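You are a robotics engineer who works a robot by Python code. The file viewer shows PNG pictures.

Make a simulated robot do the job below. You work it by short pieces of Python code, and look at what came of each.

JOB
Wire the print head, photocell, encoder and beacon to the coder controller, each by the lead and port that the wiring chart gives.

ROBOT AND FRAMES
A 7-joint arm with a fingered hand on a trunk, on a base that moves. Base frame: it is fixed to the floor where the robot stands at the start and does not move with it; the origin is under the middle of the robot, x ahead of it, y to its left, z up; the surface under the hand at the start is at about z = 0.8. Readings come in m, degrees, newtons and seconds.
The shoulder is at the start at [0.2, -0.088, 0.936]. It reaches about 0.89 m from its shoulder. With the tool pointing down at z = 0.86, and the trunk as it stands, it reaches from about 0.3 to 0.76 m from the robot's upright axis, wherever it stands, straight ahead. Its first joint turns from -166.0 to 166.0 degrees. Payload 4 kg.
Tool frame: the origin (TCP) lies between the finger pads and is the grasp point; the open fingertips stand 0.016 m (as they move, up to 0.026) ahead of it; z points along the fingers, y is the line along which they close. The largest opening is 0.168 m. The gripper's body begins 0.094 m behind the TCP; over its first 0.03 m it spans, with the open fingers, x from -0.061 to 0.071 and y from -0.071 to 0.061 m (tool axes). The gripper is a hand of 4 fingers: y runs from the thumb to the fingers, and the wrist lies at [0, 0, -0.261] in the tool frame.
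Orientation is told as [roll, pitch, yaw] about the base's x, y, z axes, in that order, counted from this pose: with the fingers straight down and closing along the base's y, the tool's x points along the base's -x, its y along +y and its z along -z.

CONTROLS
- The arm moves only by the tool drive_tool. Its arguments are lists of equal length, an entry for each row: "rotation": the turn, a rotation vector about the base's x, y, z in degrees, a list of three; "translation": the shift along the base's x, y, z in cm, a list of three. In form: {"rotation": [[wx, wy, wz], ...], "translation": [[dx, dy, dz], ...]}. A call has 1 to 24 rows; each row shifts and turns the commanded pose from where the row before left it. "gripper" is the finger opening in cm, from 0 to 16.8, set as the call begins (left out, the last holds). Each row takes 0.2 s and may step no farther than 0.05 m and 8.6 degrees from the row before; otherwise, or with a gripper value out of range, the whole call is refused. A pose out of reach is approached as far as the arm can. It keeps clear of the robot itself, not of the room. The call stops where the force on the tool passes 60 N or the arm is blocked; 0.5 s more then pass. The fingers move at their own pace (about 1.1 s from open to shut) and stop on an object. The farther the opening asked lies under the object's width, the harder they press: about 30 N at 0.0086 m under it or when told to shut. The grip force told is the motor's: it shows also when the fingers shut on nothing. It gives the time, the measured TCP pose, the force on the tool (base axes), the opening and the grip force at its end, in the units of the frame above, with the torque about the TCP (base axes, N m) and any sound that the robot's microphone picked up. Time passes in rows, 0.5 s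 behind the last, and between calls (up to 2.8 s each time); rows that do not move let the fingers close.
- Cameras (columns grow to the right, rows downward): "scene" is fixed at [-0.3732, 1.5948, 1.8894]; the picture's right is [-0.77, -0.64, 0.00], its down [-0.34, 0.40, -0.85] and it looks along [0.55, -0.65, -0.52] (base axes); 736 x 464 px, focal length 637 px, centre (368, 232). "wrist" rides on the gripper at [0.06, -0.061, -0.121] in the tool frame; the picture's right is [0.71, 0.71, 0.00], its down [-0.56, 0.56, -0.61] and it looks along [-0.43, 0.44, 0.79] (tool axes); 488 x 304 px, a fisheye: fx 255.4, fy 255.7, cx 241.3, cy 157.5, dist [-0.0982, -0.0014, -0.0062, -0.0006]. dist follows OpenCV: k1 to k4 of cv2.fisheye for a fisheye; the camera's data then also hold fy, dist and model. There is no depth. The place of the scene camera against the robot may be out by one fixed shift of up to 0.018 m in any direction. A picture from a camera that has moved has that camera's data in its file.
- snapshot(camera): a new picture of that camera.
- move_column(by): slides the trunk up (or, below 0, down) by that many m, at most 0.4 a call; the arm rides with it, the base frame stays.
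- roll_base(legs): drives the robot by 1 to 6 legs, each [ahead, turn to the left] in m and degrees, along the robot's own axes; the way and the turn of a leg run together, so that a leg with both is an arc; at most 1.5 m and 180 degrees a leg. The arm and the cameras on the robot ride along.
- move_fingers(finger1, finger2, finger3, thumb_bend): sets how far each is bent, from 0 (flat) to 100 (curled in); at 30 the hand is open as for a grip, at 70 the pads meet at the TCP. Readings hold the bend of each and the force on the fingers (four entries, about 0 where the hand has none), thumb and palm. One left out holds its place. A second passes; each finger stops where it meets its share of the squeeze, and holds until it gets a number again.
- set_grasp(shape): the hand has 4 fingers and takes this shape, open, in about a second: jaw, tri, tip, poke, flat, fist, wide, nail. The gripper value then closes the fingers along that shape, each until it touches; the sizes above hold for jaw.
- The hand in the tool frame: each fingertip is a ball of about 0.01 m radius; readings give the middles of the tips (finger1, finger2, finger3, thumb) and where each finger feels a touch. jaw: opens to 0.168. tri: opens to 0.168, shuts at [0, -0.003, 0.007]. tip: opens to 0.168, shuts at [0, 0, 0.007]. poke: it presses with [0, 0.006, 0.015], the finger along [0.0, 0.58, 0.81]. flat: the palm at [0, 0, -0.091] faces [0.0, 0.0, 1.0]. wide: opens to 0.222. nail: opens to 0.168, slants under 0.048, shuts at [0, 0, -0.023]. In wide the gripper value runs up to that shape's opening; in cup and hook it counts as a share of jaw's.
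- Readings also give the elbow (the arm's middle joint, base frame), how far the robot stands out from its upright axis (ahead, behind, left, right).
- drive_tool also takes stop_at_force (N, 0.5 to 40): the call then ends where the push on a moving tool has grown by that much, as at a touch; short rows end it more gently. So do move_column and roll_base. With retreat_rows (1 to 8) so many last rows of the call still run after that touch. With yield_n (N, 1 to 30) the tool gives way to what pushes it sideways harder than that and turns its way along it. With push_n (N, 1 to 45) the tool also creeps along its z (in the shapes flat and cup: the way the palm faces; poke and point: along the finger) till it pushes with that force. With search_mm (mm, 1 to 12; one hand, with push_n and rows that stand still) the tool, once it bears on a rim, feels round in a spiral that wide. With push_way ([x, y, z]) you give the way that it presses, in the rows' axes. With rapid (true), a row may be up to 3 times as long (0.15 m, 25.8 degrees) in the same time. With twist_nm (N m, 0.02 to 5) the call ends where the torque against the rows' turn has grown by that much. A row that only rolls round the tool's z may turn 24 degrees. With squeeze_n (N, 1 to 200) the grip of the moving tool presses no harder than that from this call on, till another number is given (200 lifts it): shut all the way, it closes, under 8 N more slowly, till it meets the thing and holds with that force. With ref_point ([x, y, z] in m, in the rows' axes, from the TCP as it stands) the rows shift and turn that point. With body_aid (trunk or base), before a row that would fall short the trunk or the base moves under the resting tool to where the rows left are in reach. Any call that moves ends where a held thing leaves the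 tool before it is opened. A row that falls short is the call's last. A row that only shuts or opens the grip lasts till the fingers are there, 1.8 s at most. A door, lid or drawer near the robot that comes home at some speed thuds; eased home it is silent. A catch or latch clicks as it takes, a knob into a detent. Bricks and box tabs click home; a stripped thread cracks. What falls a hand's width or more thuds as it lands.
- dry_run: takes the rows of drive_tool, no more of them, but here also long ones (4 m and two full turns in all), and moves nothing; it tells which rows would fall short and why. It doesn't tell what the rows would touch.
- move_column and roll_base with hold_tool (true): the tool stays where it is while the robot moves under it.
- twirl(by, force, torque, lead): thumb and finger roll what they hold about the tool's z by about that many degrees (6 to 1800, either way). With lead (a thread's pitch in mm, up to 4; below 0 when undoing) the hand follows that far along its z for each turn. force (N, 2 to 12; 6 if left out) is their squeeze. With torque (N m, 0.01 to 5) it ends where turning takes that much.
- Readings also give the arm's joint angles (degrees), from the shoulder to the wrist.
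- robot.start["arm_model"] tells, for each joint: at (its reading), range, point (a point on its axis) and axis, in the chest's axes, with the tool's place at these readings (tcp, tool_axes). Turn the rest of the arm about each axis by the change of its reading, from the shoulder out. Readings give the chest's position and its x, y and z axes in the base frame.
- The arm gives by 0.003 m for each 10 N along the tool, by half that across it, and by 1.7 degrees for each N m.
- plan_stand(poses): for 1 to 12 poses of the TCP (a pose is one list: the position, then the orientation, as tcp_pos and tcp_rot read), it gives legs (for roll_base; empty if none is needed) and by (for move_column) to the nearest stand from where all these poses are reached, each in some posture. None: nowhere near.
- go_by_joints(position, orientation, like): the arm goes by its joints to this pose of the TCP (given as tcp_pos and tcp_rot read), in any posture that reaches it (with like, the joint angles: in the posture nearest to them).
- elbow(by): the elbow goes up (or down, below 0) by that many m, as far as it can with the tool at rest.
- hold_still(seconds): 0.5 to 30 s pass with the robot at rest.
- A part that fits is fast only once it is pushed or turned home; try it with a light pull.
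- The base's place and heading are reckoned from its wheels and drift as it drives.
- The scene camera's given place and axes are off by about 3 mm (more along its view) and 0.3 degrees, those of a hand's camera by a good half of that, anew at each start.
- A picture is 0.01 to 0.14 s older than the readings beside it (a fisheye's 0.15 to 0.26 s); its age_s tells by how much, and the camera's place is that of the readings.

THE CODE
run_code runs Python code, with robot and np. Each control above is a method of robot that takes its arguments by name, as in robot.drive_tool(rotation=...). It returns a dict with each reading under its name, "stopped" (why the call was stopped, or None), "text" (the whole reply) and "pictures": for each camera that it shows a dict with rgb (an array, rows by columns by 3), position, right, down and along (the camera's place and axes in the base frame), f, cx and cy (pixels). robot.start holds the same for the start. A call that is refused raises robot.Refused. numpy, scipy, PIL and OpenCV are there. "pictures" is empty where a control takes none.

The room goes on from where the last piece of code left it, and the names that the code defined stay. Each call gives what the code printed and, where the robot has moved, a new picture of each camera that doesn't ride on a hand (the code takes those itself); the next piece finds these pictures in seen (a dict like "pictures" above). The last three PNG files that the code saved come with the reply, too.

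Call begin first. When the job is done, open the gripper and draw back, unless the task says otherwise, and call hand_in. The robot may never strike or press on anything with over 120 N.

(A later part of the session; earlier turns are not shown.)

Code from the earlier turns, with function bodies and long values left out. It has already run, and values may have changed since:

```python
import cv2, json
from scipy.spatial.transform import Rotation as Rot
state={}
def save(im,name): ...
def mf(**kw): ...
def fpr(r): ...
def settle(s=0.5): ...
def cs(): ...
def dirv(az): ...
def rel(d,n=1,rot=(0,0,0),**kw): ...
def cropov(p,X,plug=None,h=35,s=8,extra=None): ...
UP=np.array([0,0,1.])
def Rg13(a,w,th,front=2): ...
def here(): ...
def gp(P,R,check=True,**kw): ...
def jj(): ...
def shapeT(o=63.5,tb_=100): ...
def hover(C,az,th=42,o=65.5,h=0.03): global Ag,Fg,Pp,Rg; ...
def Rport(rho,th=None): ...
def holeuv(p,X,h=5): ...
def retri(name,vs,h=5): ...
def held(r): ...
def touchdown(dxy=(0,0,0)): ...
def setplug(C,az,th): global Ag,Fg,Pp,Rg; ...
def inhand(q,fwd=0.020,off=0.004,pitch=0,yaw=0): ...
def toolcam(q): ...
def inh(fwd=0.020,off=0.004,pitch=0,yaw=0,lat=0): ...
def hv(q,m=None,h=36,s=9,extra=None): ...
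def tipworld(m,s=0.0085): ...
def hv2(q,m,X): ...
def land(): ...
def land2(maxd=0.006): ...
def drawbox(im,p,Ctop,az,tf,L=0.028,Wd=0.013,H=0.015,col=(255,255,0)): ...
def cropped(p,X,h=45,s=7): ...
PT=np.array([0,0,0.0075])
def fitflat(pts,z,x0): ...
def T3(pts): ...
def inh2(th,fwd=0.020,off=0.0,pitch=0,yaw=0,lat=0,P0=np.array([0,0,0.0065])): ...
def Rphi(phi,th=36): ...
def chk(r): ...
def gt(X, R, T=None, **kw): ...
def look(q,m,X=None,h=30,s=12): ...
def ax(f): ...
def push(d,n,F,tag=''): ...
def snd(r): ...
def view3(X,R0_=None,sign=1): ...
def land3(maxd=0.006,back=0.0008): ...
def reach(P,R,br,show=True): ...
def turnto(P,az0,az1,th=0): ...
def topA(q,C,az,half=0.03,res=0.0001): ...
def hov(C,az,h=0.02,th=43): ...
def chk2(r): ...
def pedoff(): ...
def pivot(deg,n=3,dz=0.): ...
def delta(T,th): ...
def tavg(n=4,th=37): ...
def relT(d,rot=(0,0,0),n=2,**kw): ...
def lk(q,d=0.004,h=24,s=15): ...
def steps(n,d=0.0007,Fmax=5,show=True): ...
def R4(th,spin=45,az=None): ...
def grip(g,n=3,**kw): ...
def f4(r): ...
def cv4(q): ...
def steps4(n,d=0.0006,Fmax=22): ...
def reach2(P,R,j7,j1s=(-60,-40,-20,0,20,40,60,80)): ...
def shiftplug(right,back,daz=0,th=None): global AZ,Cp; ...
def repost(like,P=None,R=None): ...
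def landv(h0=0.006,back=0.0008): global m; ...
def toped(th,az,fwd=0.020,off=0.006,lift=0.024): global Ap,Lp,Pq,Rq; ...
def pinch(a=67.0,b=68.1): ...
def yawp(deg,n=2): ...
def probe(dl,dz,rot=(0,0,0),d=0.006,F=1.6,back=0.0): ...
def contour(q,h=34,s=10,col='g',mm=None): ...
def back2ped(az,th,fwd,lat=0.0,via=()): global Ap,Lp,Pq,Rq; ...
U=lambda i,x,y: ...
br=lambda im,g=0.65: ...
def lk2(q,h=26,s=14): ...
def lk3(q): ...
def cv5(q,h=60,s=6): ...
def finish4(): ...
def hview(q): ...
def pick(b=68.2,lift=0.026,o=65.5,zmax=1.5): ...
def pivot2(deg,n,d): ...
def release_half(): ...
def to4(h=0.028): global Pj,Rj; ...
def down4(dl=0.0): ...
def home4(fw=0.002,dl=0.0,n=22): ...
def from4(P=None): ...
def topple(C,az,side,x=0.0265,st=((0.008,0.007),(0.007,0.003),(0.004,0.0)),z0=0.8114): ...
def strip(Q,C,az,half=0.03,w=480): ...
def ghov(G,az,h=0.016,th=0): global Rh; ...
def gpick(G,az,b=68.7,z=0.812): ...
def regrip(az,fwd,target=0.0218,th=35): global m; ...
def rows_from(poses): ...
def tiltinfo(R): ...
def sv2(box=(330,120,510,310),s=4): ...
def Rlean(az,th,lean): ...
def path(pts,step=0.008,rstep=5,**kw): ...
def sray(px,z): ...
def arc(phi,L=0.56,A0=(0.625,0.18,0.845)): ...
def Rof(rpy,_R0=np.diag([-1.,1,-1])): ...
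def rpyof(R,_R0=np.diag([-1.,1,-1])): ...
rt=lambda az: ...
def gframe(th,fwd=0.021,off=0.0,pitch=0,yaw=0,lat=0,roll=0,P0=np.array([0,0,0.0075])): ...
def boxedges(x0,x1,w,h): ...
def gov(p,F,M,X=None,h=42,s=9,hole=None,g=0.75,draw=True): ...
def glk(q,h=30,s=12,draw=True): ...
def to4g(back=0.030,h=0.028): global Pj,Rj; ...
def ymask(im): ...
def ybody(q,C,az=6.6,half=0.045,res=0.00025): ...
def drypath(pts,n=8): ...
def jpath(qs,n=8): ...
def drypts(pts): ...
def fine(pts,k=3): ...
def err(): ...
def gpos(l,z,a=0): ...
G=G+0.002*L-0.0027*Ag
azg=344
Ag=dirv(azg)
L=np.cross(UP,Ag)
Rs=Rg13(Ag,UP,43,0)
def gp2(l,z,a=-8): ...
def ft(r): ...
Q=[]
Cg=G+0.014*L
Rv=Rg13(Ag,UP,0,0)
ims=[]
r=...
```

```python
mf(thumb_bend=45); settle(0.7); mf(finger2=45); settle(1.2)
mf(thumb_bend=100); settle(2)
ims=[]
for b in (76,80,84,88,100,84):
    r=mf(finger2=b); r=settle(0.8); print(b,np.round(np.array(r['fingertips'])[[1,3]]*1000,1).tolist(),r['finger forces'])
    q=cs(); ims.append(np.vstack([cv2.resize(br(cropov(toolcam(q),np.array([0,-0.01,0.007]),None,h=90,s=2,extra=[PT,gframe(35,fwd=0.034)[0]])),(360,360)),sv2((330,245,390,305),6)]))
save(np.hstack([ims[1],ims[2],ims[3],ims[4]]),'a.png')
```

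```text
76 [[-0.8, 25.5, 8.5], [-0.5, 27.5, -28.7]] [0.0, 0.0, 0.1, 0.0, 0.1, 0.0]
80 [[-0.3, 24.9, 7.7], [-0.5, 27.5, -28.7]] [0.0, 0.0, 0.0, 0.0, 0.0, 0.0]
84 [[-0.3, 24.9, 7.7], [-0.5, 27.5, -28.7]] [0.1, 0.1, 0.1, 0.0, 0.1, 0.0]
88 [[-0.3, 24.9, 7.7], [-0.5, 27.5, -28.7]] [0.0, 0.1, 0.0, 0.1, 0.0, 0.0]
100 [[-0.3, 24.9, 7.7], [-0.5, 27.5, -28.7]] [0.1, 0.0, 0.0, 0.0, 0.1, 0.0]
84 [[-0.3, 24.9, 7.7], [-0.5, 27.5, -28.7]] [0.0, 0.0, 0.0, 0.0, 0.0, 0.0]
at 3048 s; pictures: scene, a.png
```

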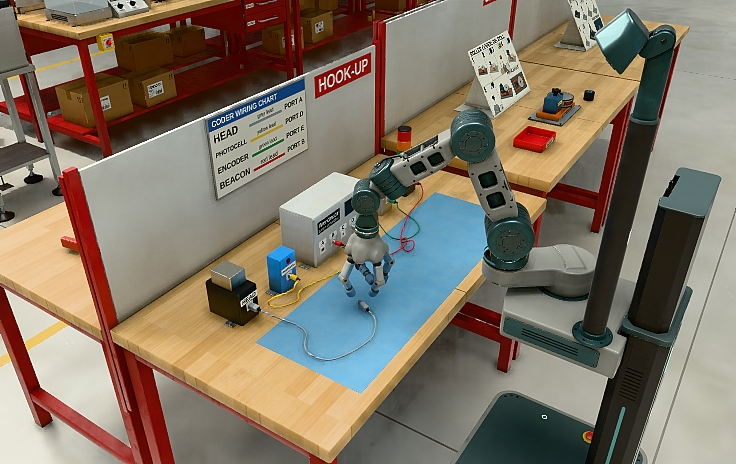

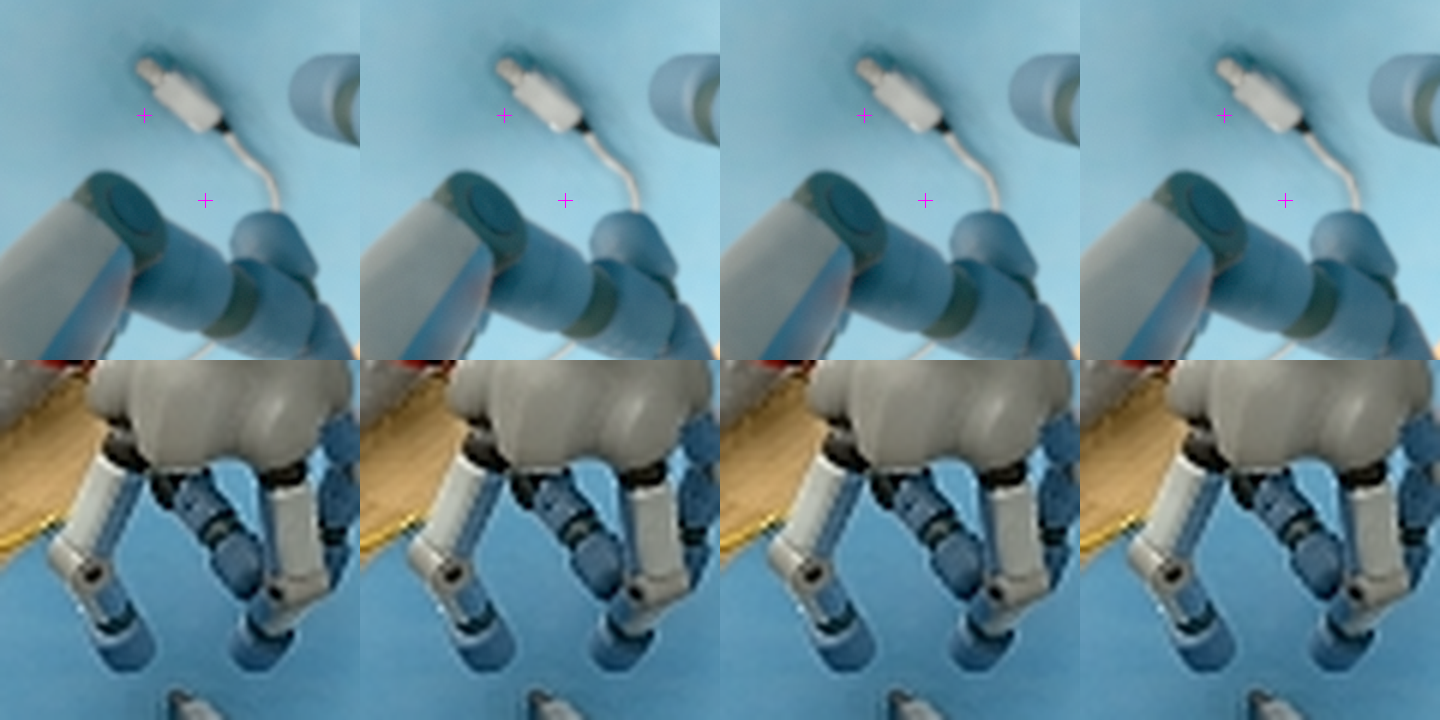

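```python
mf(finger2=45); settle(1); mf(thumb_bend=45); settle(1.5); mf(finger2=100); settle(2); r=mf(thumb_bend=84); r=settle(1.5); fpr(r)
gp(gp2(0,0.835,a=-1),Rv,step=0.01); settle(); q=cs(); jj()
r=mf(thumb_bend=100); r=settle(1); q2=cs(); r=mf(thumb_bend=84); r=settle(1); fpr(r)
save(br(np.hstack([topA(x,G,azg,0.035) for x in (q,q2)])),'c.png')
```

```text
[53.0, 99.0, 53.0, 83.0] [0.0, 0.1, 0.0, 0.0, 0.1, 0.0] [[0.0465, -0.0002, 0.0075], [0.0001, -0.0223, -0.0523], [-0.0444, 0.0004, 0.0066], [-0.0005, 0.0078, -0.0058]] 0.0328 0.0
J [-37.0, 8.3, 23.5, 116.6, 0.2, 40.0, -128.7] elbow [0.3181, 0.4491, 1.2986] pinchB [0.5524 0.5095 0.834 ]
[53.0, 99.0, 53.0, 85.0] [0.1, 0.1, 0.0, 0.0, 0.0, 0.1] [[0.0465, -0.0002, 0.0075], [0.0009, -0.0218, -0.0523], [-0.0444, 0.0004, 0.0066], [0.0003, 0.0091, -0.0073]] 0.0332 0.1
at 3065 s; pictures: scene, c.png
```

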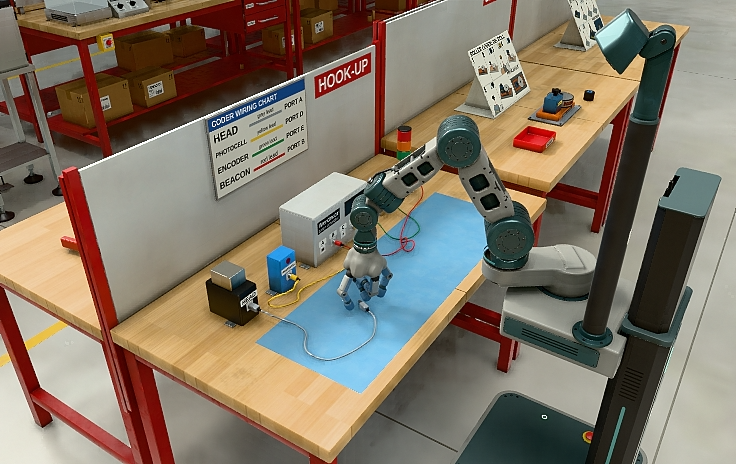

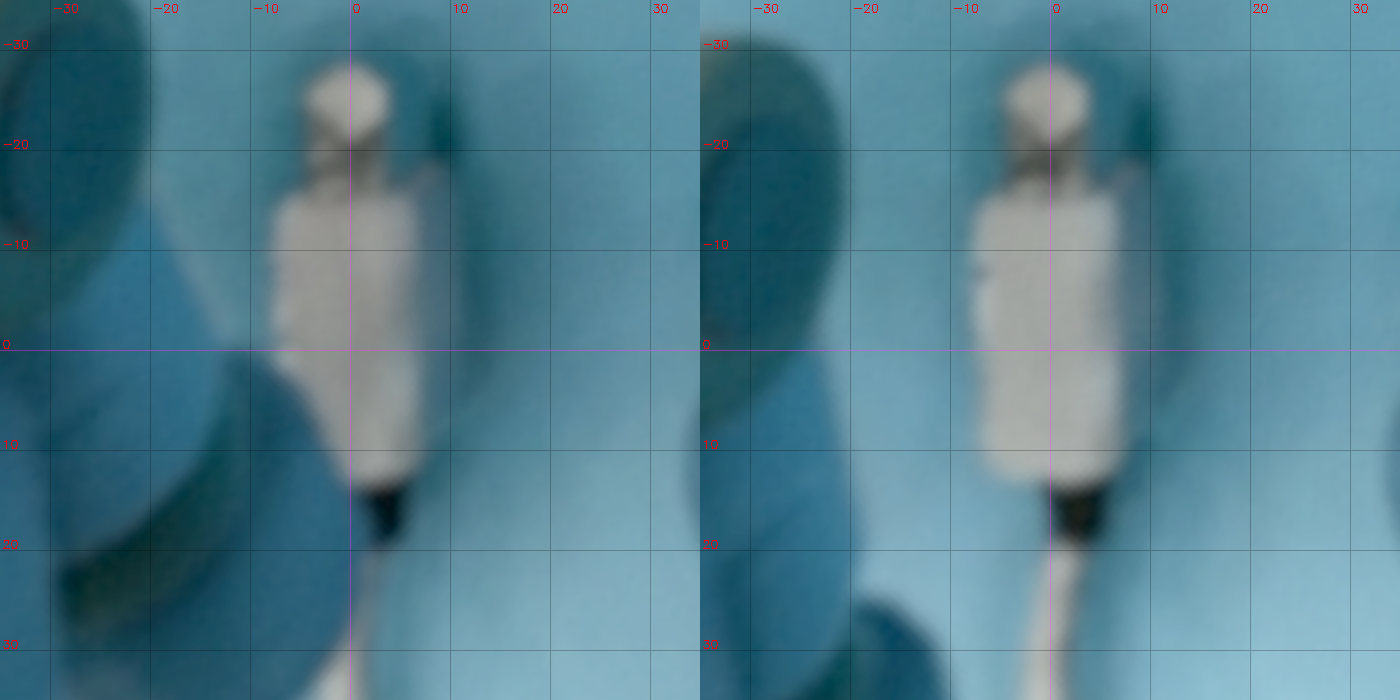

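```python
G=G+0.0006*L+0.001*Ag; azg=345; Ag=dirv(azg); L=np.cross(UP,Ag); Rv=Rg13(Ag,UP,0,0)
r=gp(gp2(0,0.819,a=-1),Rv,step=0.004,stop_at_force=2); ft(r)
for i in range(14):
    r=rel([0,0,-0.0007]); r=settle(); ft(r)
    if max(r['finger forces'])>0.4 or r['mean force'][2]>1.0: break
q=cs(); save(br(topA(q,G,azg,0.035)),'c.png')
```

```text
t 3066.0 F [0.0, 0.1, 0.1, 0.1, 0.0, 0.0] ext [0.4, 0.5, 0.8] pos [0.3 1.6] 0.818 tips [[46.5, -0.2, 7.5], [-44.4, 0.4, 6.6], [0.3, 9.1, -7.3]] touch [None, None, None, None] 
t 3066.7 F [0.1, 0.0, 0.0, 0.1, 0.0, 0.1] ext [0.18, 0.2, -0.22] pos [0.2 1.6] 0.818 tips [[46.5, -0.2, 7.5], [-44.4, 0.4, 6.6], [0.3, 9.1, -7.3]] touch [None, None, None, None] 
t 3067.6 F [0.0, 0.0, 0.1, 0.0, 0.0, 0.1] ext [0.0, -0.12, 0.01] pos [-0.5  2.2] 0.8189 tips [[46.5, -0.2, 7.5], [-44.4, 0.4, 6.6], [0.3, 9.1, -7.3]] touch [None, None, None, None] 
t 3068.6 F [0.0, 0.0, 0.1, 0.1, 0.0, 0.0] ext [0.13, 0.09, 0.1] pos [-0.3  0.3] 0.8175 tips [[46.5, -0.2, 7.5], [-44.4, 0.4, 6.6], [0.3, 9.1, -7.3]] touch [None, None, None, None] 
t 3069.4 F [0.0, 0.0, 0.1, 0.0, 0.1, 0.0] ext [-0.15, -0.13, 0.15] pos [-0.3  0.3] 0.8174 tips [[46.5, -0.2, 7.5], [-44.4, 0.4, 6.6], [0.3, 9.1, -7.3]] touch [None, None, None, None] 
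t 3070.4 F [0.0, 0.1, 0.0, 0.0, 0.0, 0.1] ext [-0.11, 0.03, 0.26] pos [-0.8  1. ] 0.8161 tips [[46.5, -0.2, 7.5], [-44.4, 0.4, 6.6], [0.3, 9.1, -7.3]] touch [None, None, None, None] 
t 3071.2 F [0.0, 0.0, 0.0, 0.1, 0.0, 0.1] ext [-0.08, 0.21, -0.2] pos [-1.3  2.1] 0.8153 tips [[46.5, -0.2, 7.5], [-44.4, 0.4, 6.6], [0.3, 9.1, -7.3]] touch [None, None, None, None] 
t 3072.0 F [0.0, 0.0, 0.0, 0.1, 0.0, 0.0] ext [0.29, 0.08, -0.35] pos [-1.4  1.9] 0.8155 tips [[46.5, -0.2, 7.5], [-44.4, 0.4, 6.6], [0.3, 9.1, -7.3]] touch [None, None, None, None] 
t 3073.1 F [0.1, 0.0, 0.0, 0.0, 0.1, 0.0] ext [0.24, 0.16, -0.28] pos [-1.2 -0.1] 0.8141 tips [[46.5, -0.2, 7.5], [-44.4, 0.4, 6.6], [0.3, 9.1, -7.3]] touch [None, None, None, None] 
t 3073.8 F [0.0, 0.0, 0.0, 0.0, 0.1, 0.0] ext [0.07, 0.1, -0.01] pos [-1.2 -0.1] 0.8141 tips [[46.5, -0.2, 7.5], [-44.4, 0.4, 6.6], [0.3, 9.1, -7.3]] touch [None, None, None, None] 
t 3075.1 F [0.1, 0.0, 0.0, 0.1, 0.0, 0.1] ext [-0.01, -0.27, 0.64] pos [-0.3  2.5] 0.8124 tips [[46.5, -0.2, 7.5], [-44.4, 0.4, 6.6], [0.0, 13.2, -9.4]] touch [None, None, None, None] 
t 3076.4 F [0.1, 0.1, 0.0, 0.0, 0.1, 0.1] ext [0.13, -0.14, 2.37] pos [0.6 1.1] 0.8107 tips [[46.5, -0.2, 7.5], [-44.4, 0.4, 6.6], [0.2, 12.8, -10.1]] touch [None, None, None, None]
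at 3076 s; pictures: scene, c.png
```

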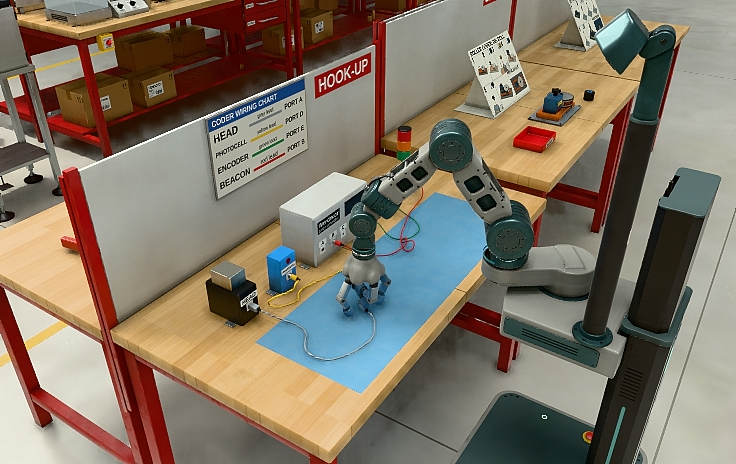

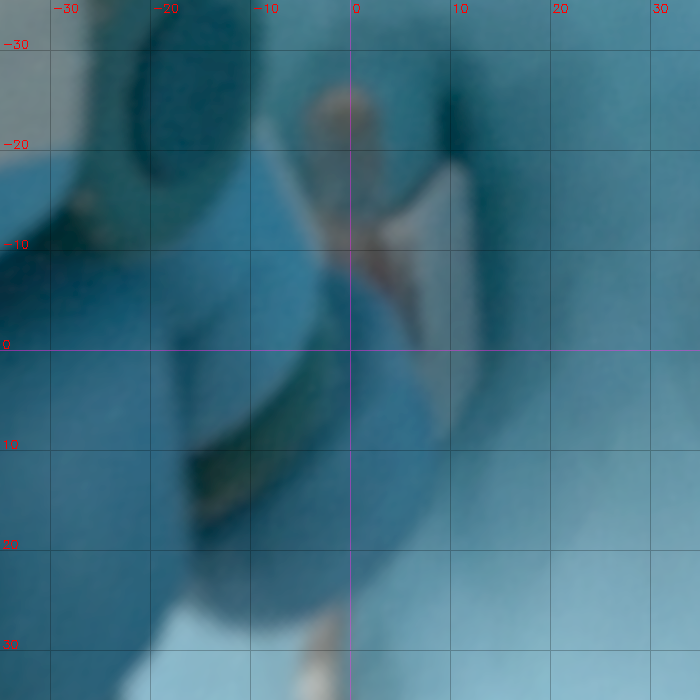

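```python
r=rel([0,0,0.010],n=3); r=settle(); ft(r)
gp(gp2(-22,0.821,a=0),Rv,step=0.006)
r=mf(thumb_bend=79); r=mf(thumb_bend=84); r=settle(0.7); ft(r)
r=gp(gp2(-22,0.8125,a=0),Rv,step=0.003,stop_at_force=2.5); r=settle(); ft(r)
Q=[]
for l,z in [(-13,0.8125),(-6,0.8125),(1,0.8125),(7,0.8125),(12,0.8125),(16,0.8125)]:
    r=gp(gp2(l,z,a=0),Rv,step=0.002,check=False); ft(r); Q.append(cs())
    if max(r['finger forces'])>2 or r['force'][2]>4: break
Cg=G+0.014*L; Cg[2]=0.8135
strip(Q,Cg,azg,half=0.035)
```

```text
t 3077.9 F [0.0, 0.1, 0.0, 0.0, 0.0, 0.0] ext [0.06, -0.17, -0.34] pos [-0.7  1.8] 0.8203 tips [[46.5, -0.2, 7.5], [-44.4, 0.4, 6.6], [0.3, 8.6, -7.2]] touch [None, None, None, None] 
t 3081.6 F [0.0, 0.1, 0.1, 0.0, 0.1, 0.0] ext [-0.35, 0.26, 0.31] pos [  0.  -22.4] 0.822 tips [[46.5, -0.2, 7.5], [-44.4, 0.4, 6.6], [-0.2, 7.9, -6.0]] touch [None, None, None, None] 
t 3083.3 F [0.0, 0.0, 0.1, 0.0, 0.1, 0.0] ext [-0.24, 0.09, 0.23] pos [  1.3 -21.9] 0.8118 tips [[46.5, -0.2, 7.5], [-44.4, 0.4, 6.6], [-0.2, 7.9, -6.0]] touch [None, None, None, None] 
t 3084.6 F [0.0, 0.0, 0.0, 0.0, 0.0, 0.0] ext [0.2, 0.0, 0.7] pos [ -1.4 -12.3] 0.8133 tips [[46.5, -0.2, 7.5], [-44.4, 0.4, 6.6], [-0.2, 7.9, -6.0]] touch [None, None, None, None] 
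t 3085.9 F [0.0, 0.1, 0.0, 0.0, 0.1, 0.0] ext [1.0, 0.2, 0.4] pos [ 1.5 -7.5] 0.8119 tips [[46.5, -0.2, 7.5], [-44.4, 0.4, 6.6], [-0.4, 9.1, -5.7]] touch [None, None, None, None] 
t 3087.3 F [0.0, 0.0, 0.0, 0.0, 0.0, 0.1] ext [0.5, -0.4, 0.4] pos [-2.3  0.8] 0.813 tips [[46.5, -0.2, 7.5], [-44.4, 0.4, 6.6], [-0.4, 9.1, -5.7]] touch [None, None, None, None] 
t 3088.7 F [0.0, 0.0, 0.0, 0.0, 0.0, 0.0] ext [-0.7, 0.1, -0.3] pos [0.6 7.5] 0.8123 tips [[46.5, -0.2, 7.5], [-44.4, 0.4, 6.6], [0.6, 9.2, -6.6]] touch [None, None, None, None] 
t 3089.9 F [0.0, 0.1, 0.0, 0.0, 0.4, 0.0] ext [-0.3, -0.4, 0.0] pos [-0.6 13.4] 0.8129 tips [[46.5, -0.2, 7.5], [-44.4, 0.4, 6.6], [0.6, 9.2, -6.6]] touch [None, None, None, [-0.0056, 0.0121, 0.0038]] 
t 3090.8 F [0.0, 0.1, 0.0, 0.1, 0.0, 0.1] ext [0.1, -0.2, -0.1] pos [-0.3 14.6] 0.8136 tips [[46.5, -0.2, 7.5], [-44.4, 0.4, 6.6], [0.0, 9.2, -6.7]] touch [None, None, None, None]
at 3091 s; pictures: scene, c.png
```

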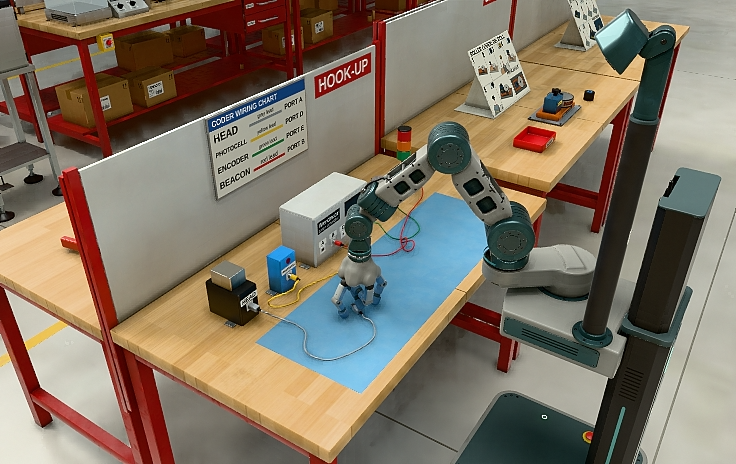

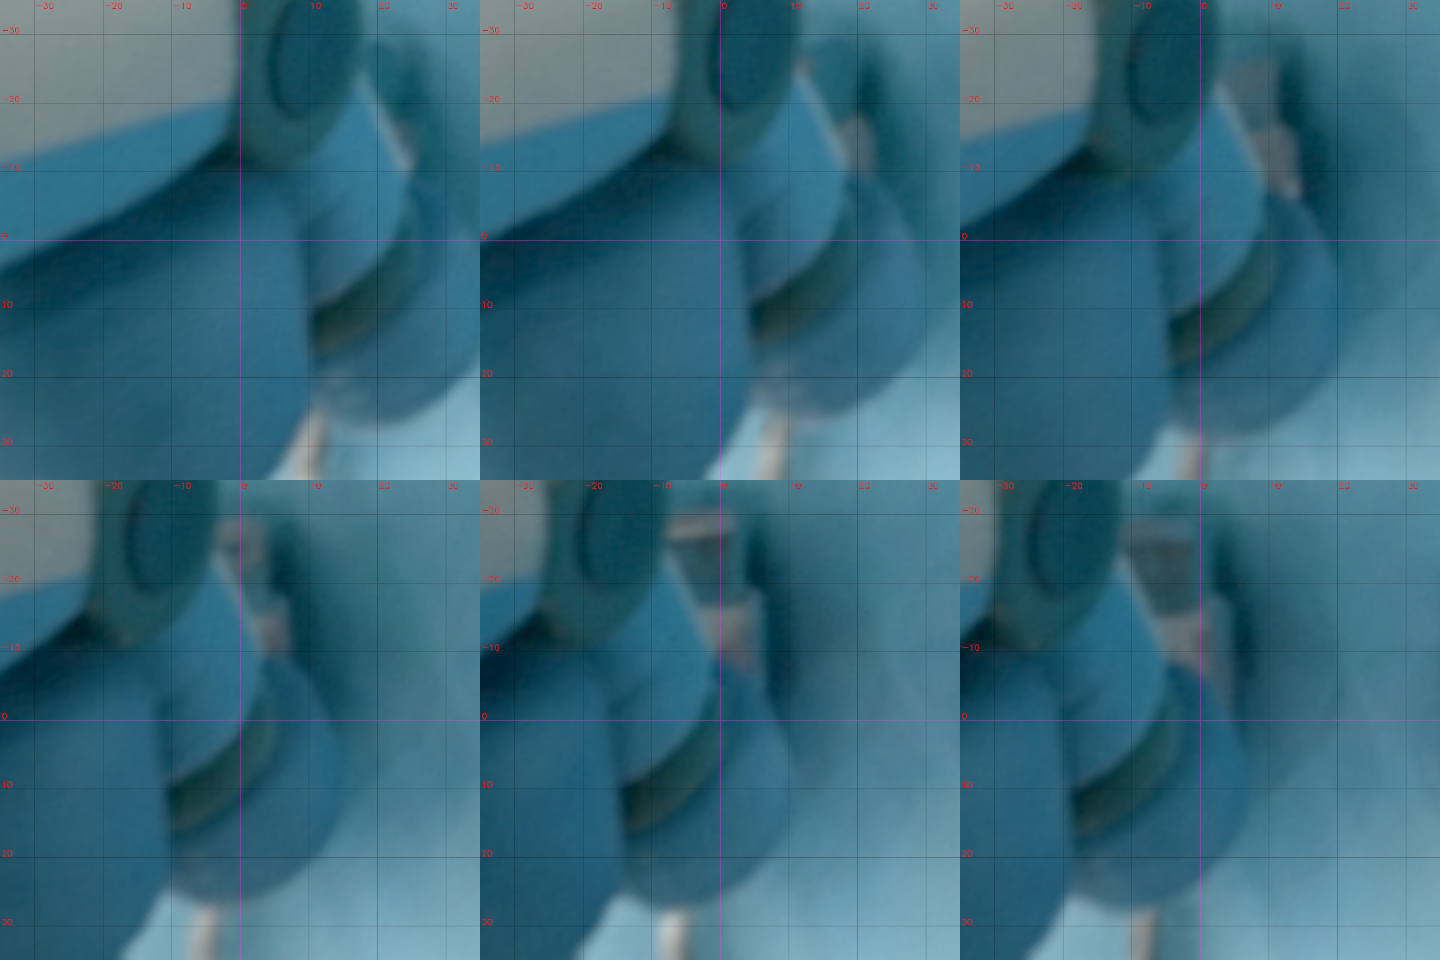

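```python
r=rel(0.002*L,n=2); r=rel([0,0,-0.0013],n=2); r=settle(); ft(r); Q=[cs()]
for b in (62,64.5,66.2):
    r=mf(finger1=b,finger3=b); ft(r); Q.append(cs())
Cg=here(); Cg[2]=0.8135
strip(Q,Cg,azg,half=0.035)
```

```text
t 3092.8 F [0.1, 0.0, 0.1, 0.1, 0.6, 0.1] ext [0.1, 0.0, 0.97] pos [-0.  16.6] 0.8118 tips [[46.5, -0.2, 7.5], [-44.4, 0.4, 6.6], [-0.3, 8.6, -5.3]] touch [None, None, None, [-0.0031, 0.0128, 0.0039]] 
t 3094.1 F [0.1, 0.0, 0.0, 0.0, 0.1, 0.0] ext [-0.08, 0.05, 0.91] pos [ 0.1 16.5] 0.8117 tips [[26.8, 0.5, 6.7], [-20.1, 0.4, 5.4], [-0.5, 8.9, -6.8]] touch [None, None, None, None] 
t 3095.7 F [0.1, 0.1, 0.0, 0.0, 0.4, 0.1] ext [-0.37, 0.09, 0.15] pos [-0.1 16.7] 0.8115 tips [[23.0, 0.1, 7.0], [-21.5, -0.1, 6.7], [0.1, 8.9, -6.4]] touch [None, None, None, [0.0043, 0.0117, 0.0042]] 
t 3096.9 F [0.0, 0.1, 0.1, 0.1, 0.1, 0.0] ext [0.07, -0.34, 0.23] pos [ 0.  16.7] 0.8114 tips [[17.7, 0.2, 6.3], [-18.0, -0.2, 7.1], [-0.4, 9.9, -7.1]] touch [None, None, None, None]
at 3097 s; pictures: scene, c.png
```

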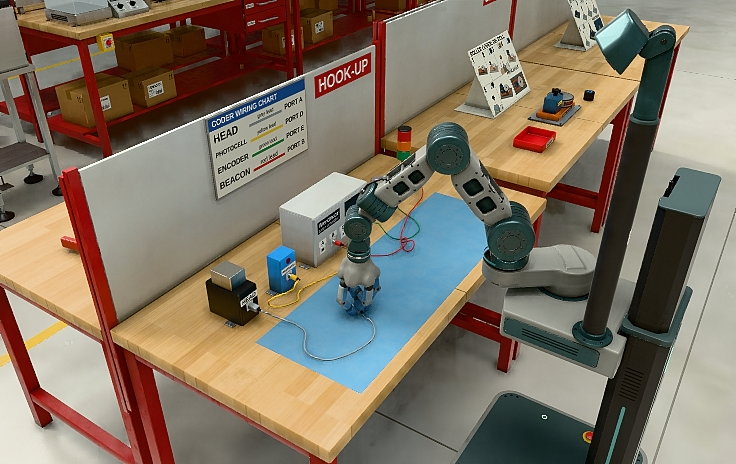

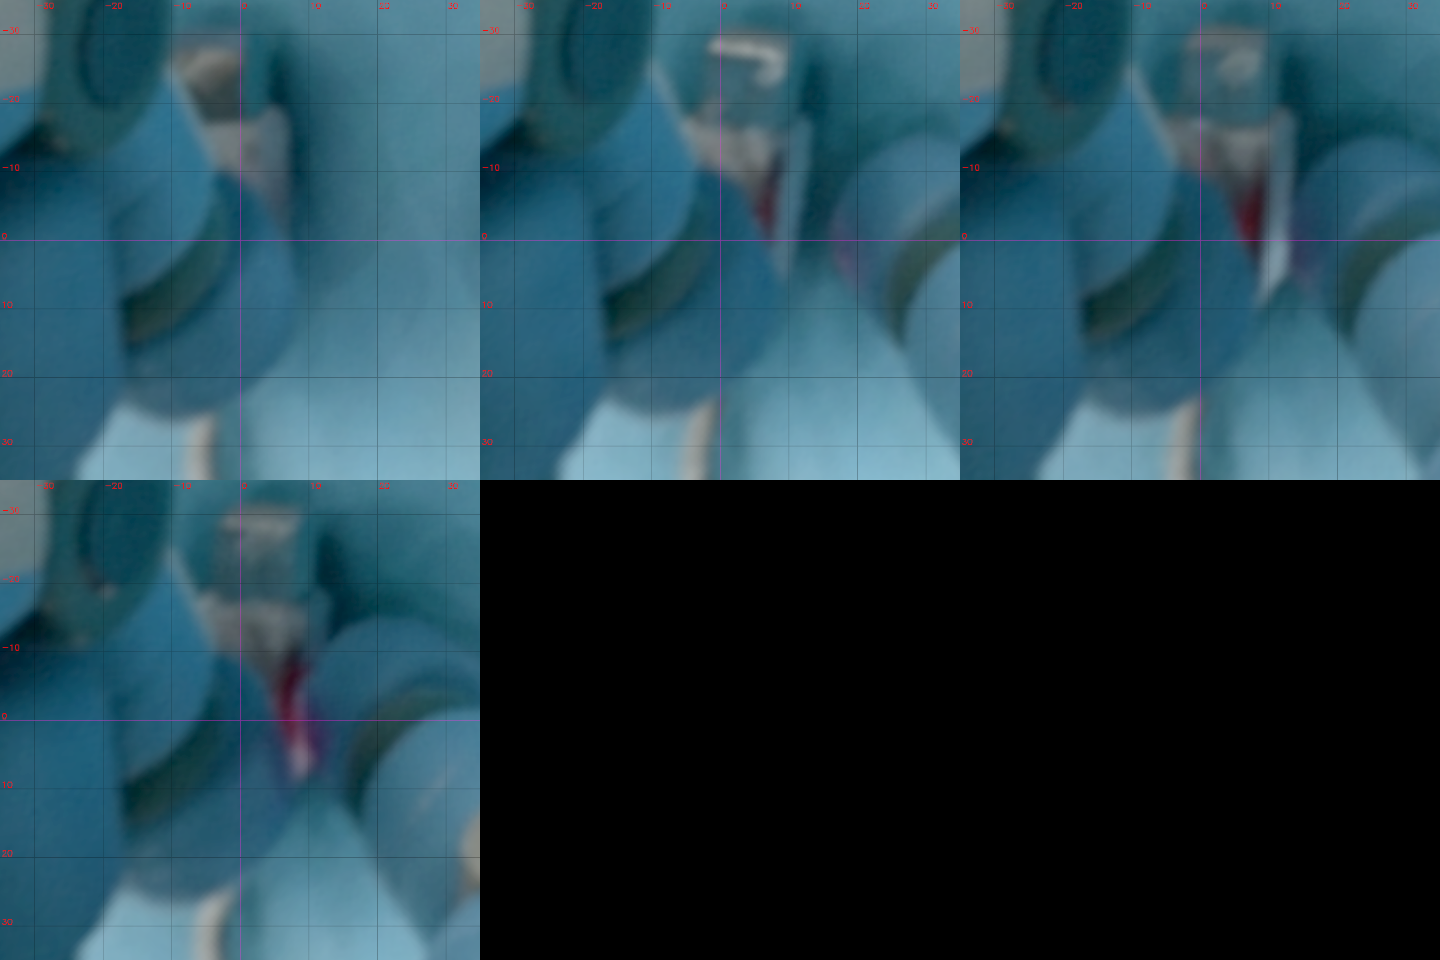

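```python
Q=[]
r=mf(finger1=67.1,finger3=67.1); ft(r); Q.append(cs())
r=mf(finger1=67.9,finger3=67.9); r=settle(); ft(r); Q.append(cs())
if min(r['finger forces'][0],r['finger forces'][2])>1.5:
    r=mf(thumb_bend=100); r=settle(1); ft(r); Q.append(cs())
strip(Q,Cg,azg,half=0.035)
```

```text
t 3098.3 F [3.5, 0.0, 3.7, 0.1, 0.5, 0.0] ext [-0.13, 0.07, 0.94] pos [ 0.  16.8] 0.8114 tips [[16.1, 0.3, 7.3], [-15.3, 0.0, 6.8], [0.1, 10.6, -5.9]] touch [[0.0088, -0.0001, 0.0066], None, [-0.0082, 0.0012, 0.0065], [0.0058, 0.0121, 0.0025]] 
t 3100.0 F [4.2, 0.0, 1.9, 0.0, 0.7, 0.0] ext [-0.51, -0.25, 0.81] pos [-0.  16.2] 0.8121 tips [[15.5, -0.5, 8.2], [-16.6, -0.9, 6.8], [-0.5, 10.4, -5.9]] touch [[0.0125, 0.0013, 0.0135], None, [-0.0091, -0.0002, 0.0068], [-0.0055, 0.0127, 0.0044]] 
t 3102.3 F [2.4, 0.0, 2.7, 0.0, 0.0, 0.0] ext [0.07, 0.38, 0.77] pos [-0.  16.6] 0.8114 tips [[17.4, -0.1, 6.0], [-15.4, -0.2, 6.5], [0.3, 20.7, -22.2]] touch [[0.0093, 0.0006, 0.0054], None, [-0.0086, 0.0007, 0.0069], None]
at 3102 s; pictures: scene, c.png
```

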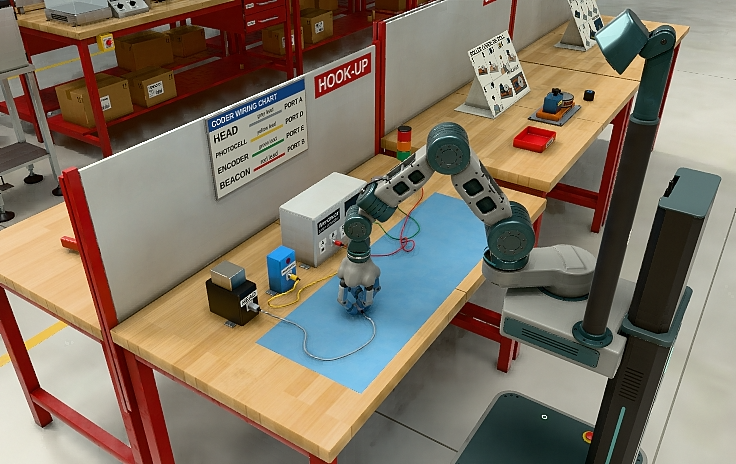

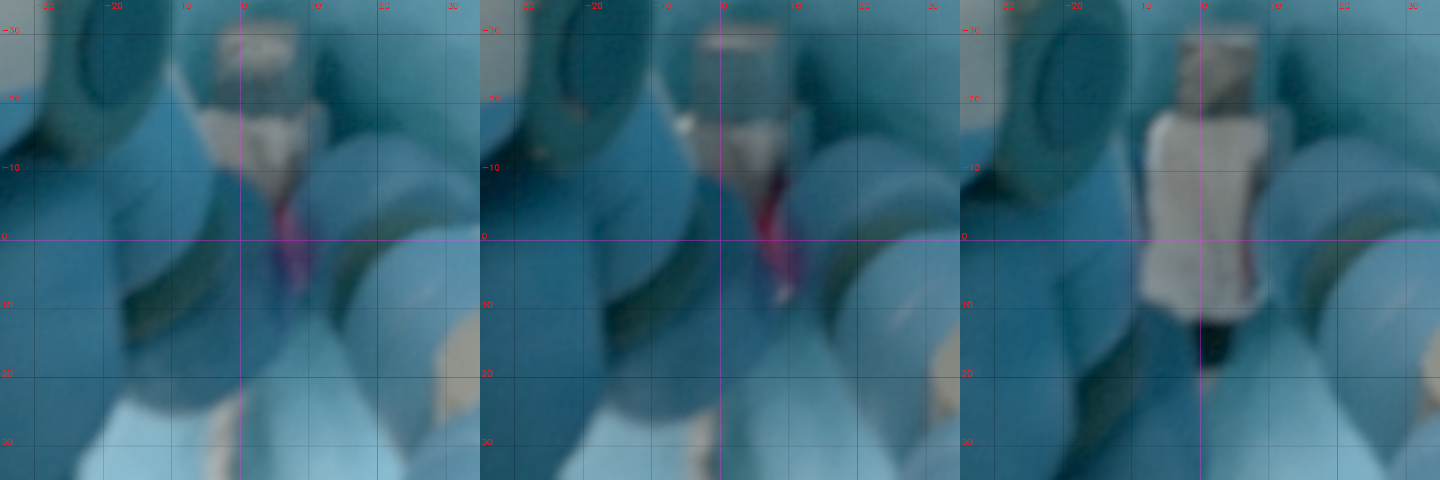

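```python
def thw(): return np.degrees(np.arcsin(state['R'][:,2]@Ag))
ims=[]
for deg,dz in [(10,0.0014),(10,0.0006),(12,0.0002),(7,0.0),(6,-0.0002)]:
    r=pivot(deg,n=4,dz=dz); r=settle(); ft(r); print('theta',round(thw(),1))
    q=cs(); F_,M_=gframe(thw(),fwd=0.0175,off=0.004,lat=-0.001); ims.append(cv2.resize(gov(toolcam(q),F_,M_,X=np.array([0,-0.008,0.012])),(480,480)))
    if min(r['finger forces'][0],r['finger forces'][2])<0.8 or r['mean force'][2]>4: break
while len(ims)%3: ims.append(np.zeros_like(ims[0]))
save(np.vstack([np.hstack(ims[i:i+3]) for i in range(0,len(ims),3)]),'c.png'); jj()
```

```text
t 3104.0 F [2.4, 0.1, 2.4, 0.1, 0.0, 0.0] ext [0.42, 0.41, 0.02] pos [ 0.8 16.8] 0.8127 tips [[17.4, -0.1, 6.0], [-16.2, 0.5, 7.0], [0.3, 20.7, -22.2]] touch [[0.0087, -0.0002, 0.006], None, [-0.0075, 0.0001, 0.0071], None] 
theta 9.9
t 3105.8 F [2.4, 0.0, 2.5, 0.1, 0.0, 0.0] ext [-0.05, -0.14, -0.14] pos [ 0.4 18.2] 0.8137 tips [[17.4, -0.1, 6.0], [-16.2, 0.5, 7.0], [0.3, 20.7, -22.2]] touch [[0.0095, 0.0, 0.0065], None, [-0.0083, 0.0007, 0.0064], None] 
theta 19.8
t 3107.6 F [1.6, 0.1, 1.7, 0.0, 0.0, 0.1] ext [0.08, 0.29, -0.34] pos [ 0.3 18.7] 0.8124 tips [[16.0, 0.3, 6.4], [-15.3, 0.1, 7.4], [0.3, 20.7, -22.2]] touch [[0.0084, 0.0003, 0.0063], None, [-0.0085, -0.0001, 0.0057], None] 
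theta 31.8
t 3109.5 F [0.2, 0.0, 0.1, 0.0, 0.1, 0.0] ext [0.08, -0.06, 0.06] pos [ 0.2 16.3] 0.8122 tips [[15.9, -0.2, 6.8], [-17.0, 0.3, 7.3], [0.3, 20.7, -22.2]] touch [None, None, None, None] 
theta 39.2
J [-56.8, 2.0, 33.7, 130.1, 38.1, 4.6, -110.1] elbow [0.2414, 0.5566, 1.2708] pinchB [0.5623 0.5243 0.8122]
at 3110 s; pictures: scene, c.png
```

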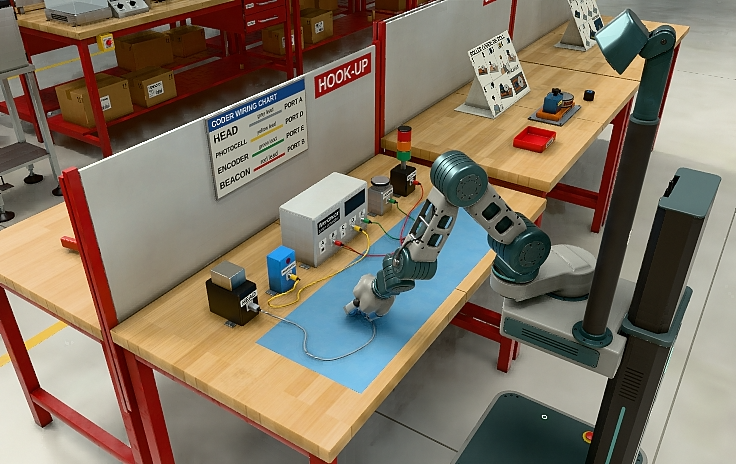

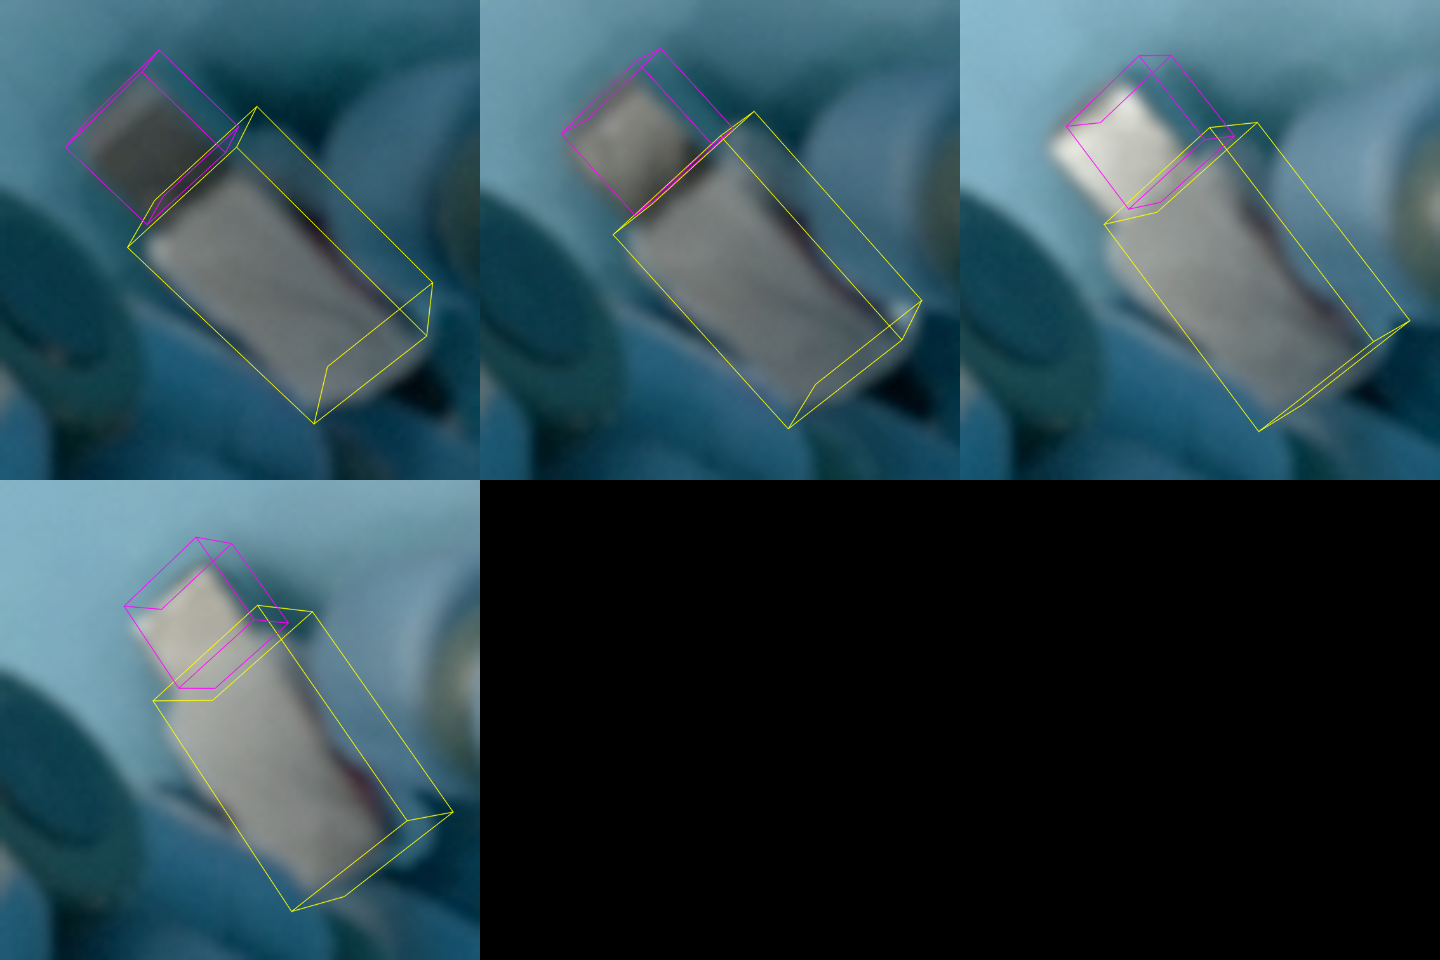

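```python
q=cs(); Cg=here(); Cg[2]=0.8135
Fw=Cg+0.0165*Ag; Fw[2]=0.807; Mw=np.array([Ag,L,UP]).T
save(np.hstack([br(cv2.resize(topA(q,Cg,azg,0.035),(756,756))),gov(q,Fw,Mw,draw=False),]),'c.png')
Mr=Mw@Rot.from_euler('x',20,degrees=True).as_matrix()
save(np.hstack([gov(q,Fw,Mw),gov(q,Fw+[0,0,0.002],Mr)]),'d.png')
```

```text
at 3110 s; pictures: c.png, d.png
```

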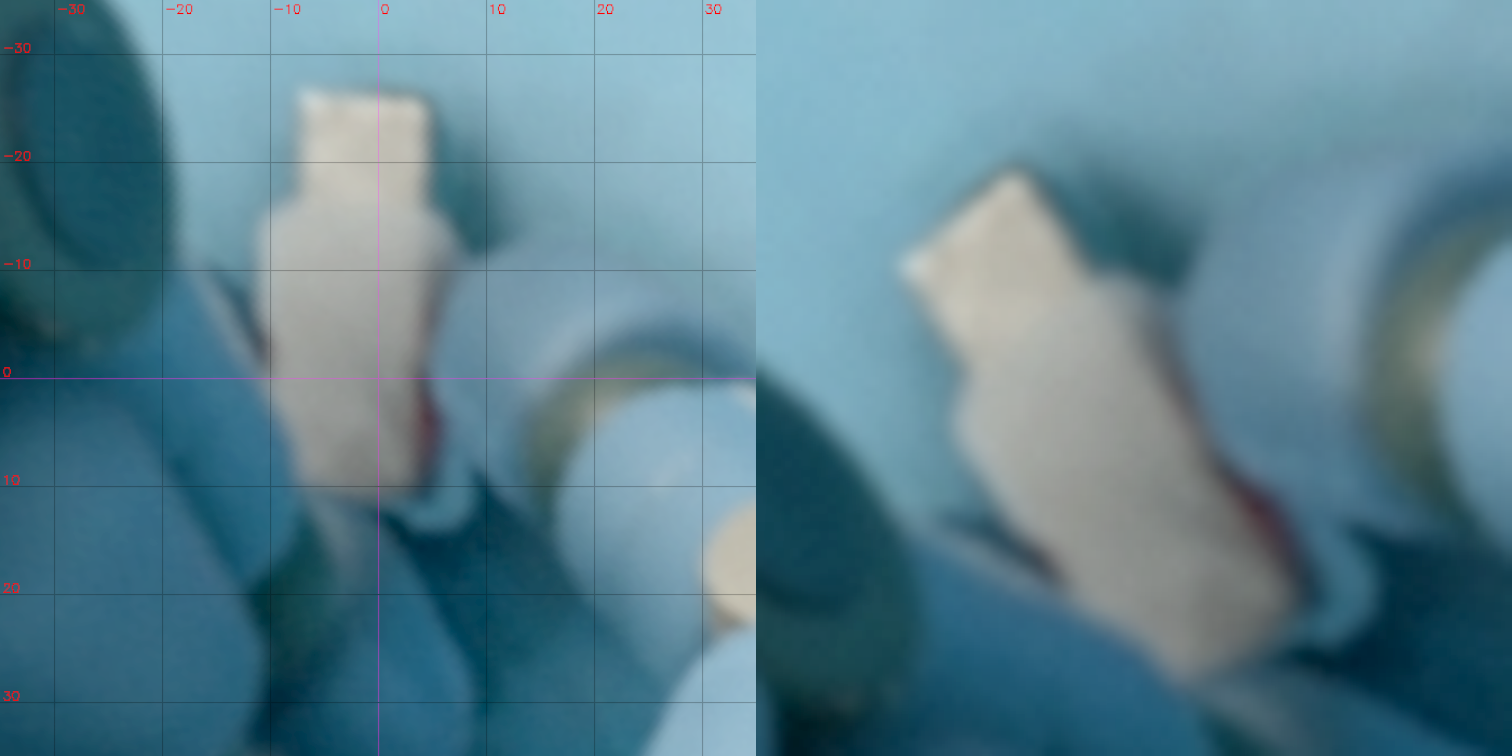

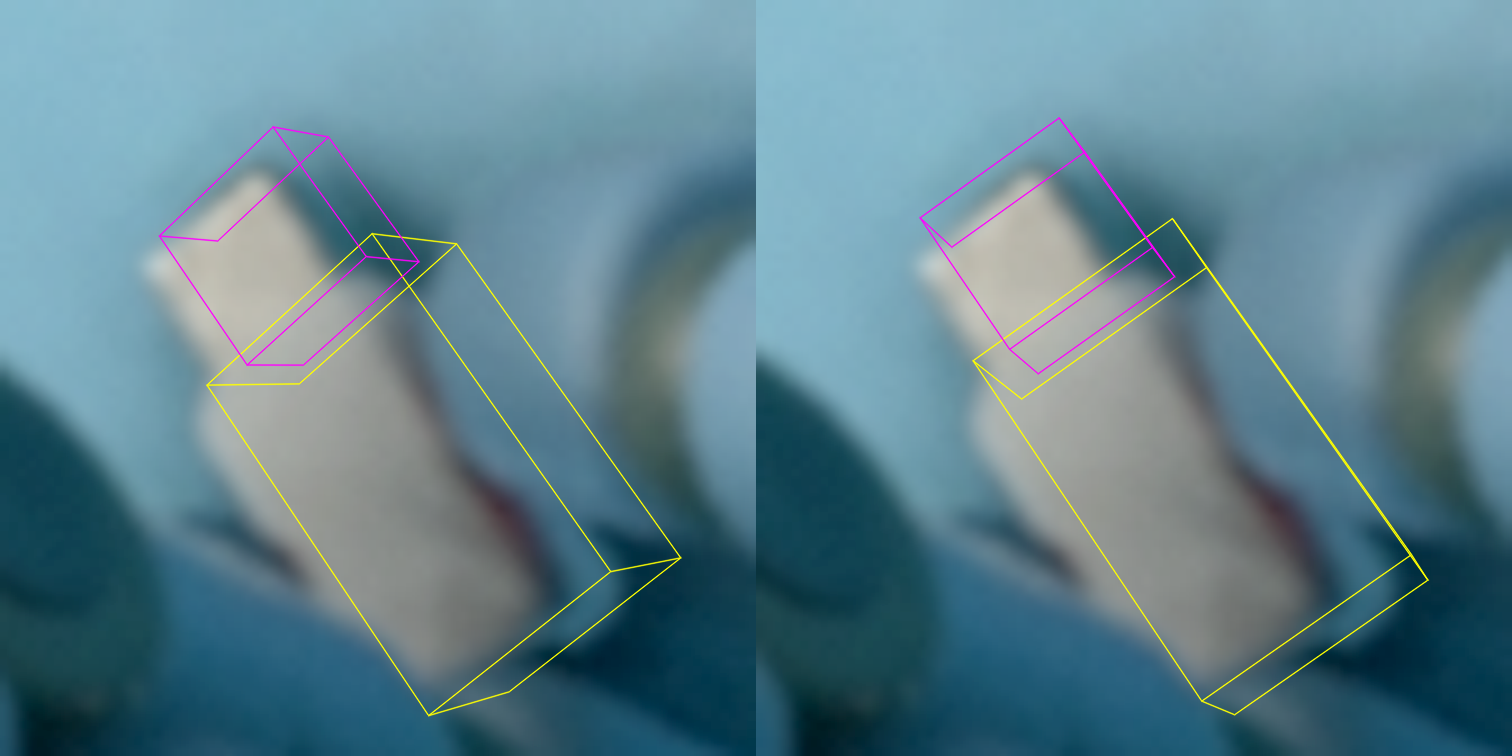

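```python
for i in range(4):
    r=rel([0,0,-0.0005]); r=settle(); ft(r)
    if r['mean force'][2]>0.6: break
r=mf(finger1=67.9,finger3=67.9); r=settle(); ft(r); q1=cs()
F_,M_=gframe(39,fwd=0.0165,off=0.004,lat=0.0); save(gov(toolcam(q1),F_,M_,X=np.array([0,-0.008,0.012])),'c.png')
```

```text
t 3110.8 F [0.1, 0.1, 0.2, 0.1, 0.1, 0.1] ext [-0.19, -0.13, 0.07] pos [-0.1 16.1] 0.8119 tips [[15.9, -0.2, 6.8], [-17.0, 0.3, 7.3], [0.3, 20.7, -22.2]] touch [None, None, None, None] 
t 3111.7 F [1.2, 0.1, 1.1, 0.0, 0.1, 0.0] ext [0.01, 0.08, 1.03] pos [ 0.1 17.2] 0.8116 tips [[15.9, -0.2, 6.8], [-15.6, 0.0, 7.1], [0.3, 20.7, -22.2]] touch [[0.011, 0.0013, 0.0095], None, [-0.0104, 0.0018, 0.0107], None] 
t 3113.6 F [2.3, 0.1, 1.0, 0.0, 0.1, 0.0] ext [0.1, 0.14, 0.54] pos [-0.2 16.6] 0.8119 tips [[13.3, 0.0, 6.8], [-18.6, -0.6, 5.9], [0.3, 20.7, -22.2]] touch [[0.0098, 0.0027, 0.0128], None, [-0.0117, -0.0003, 0.0074], None]
at 3114 s; pictures: scene, c.png
```

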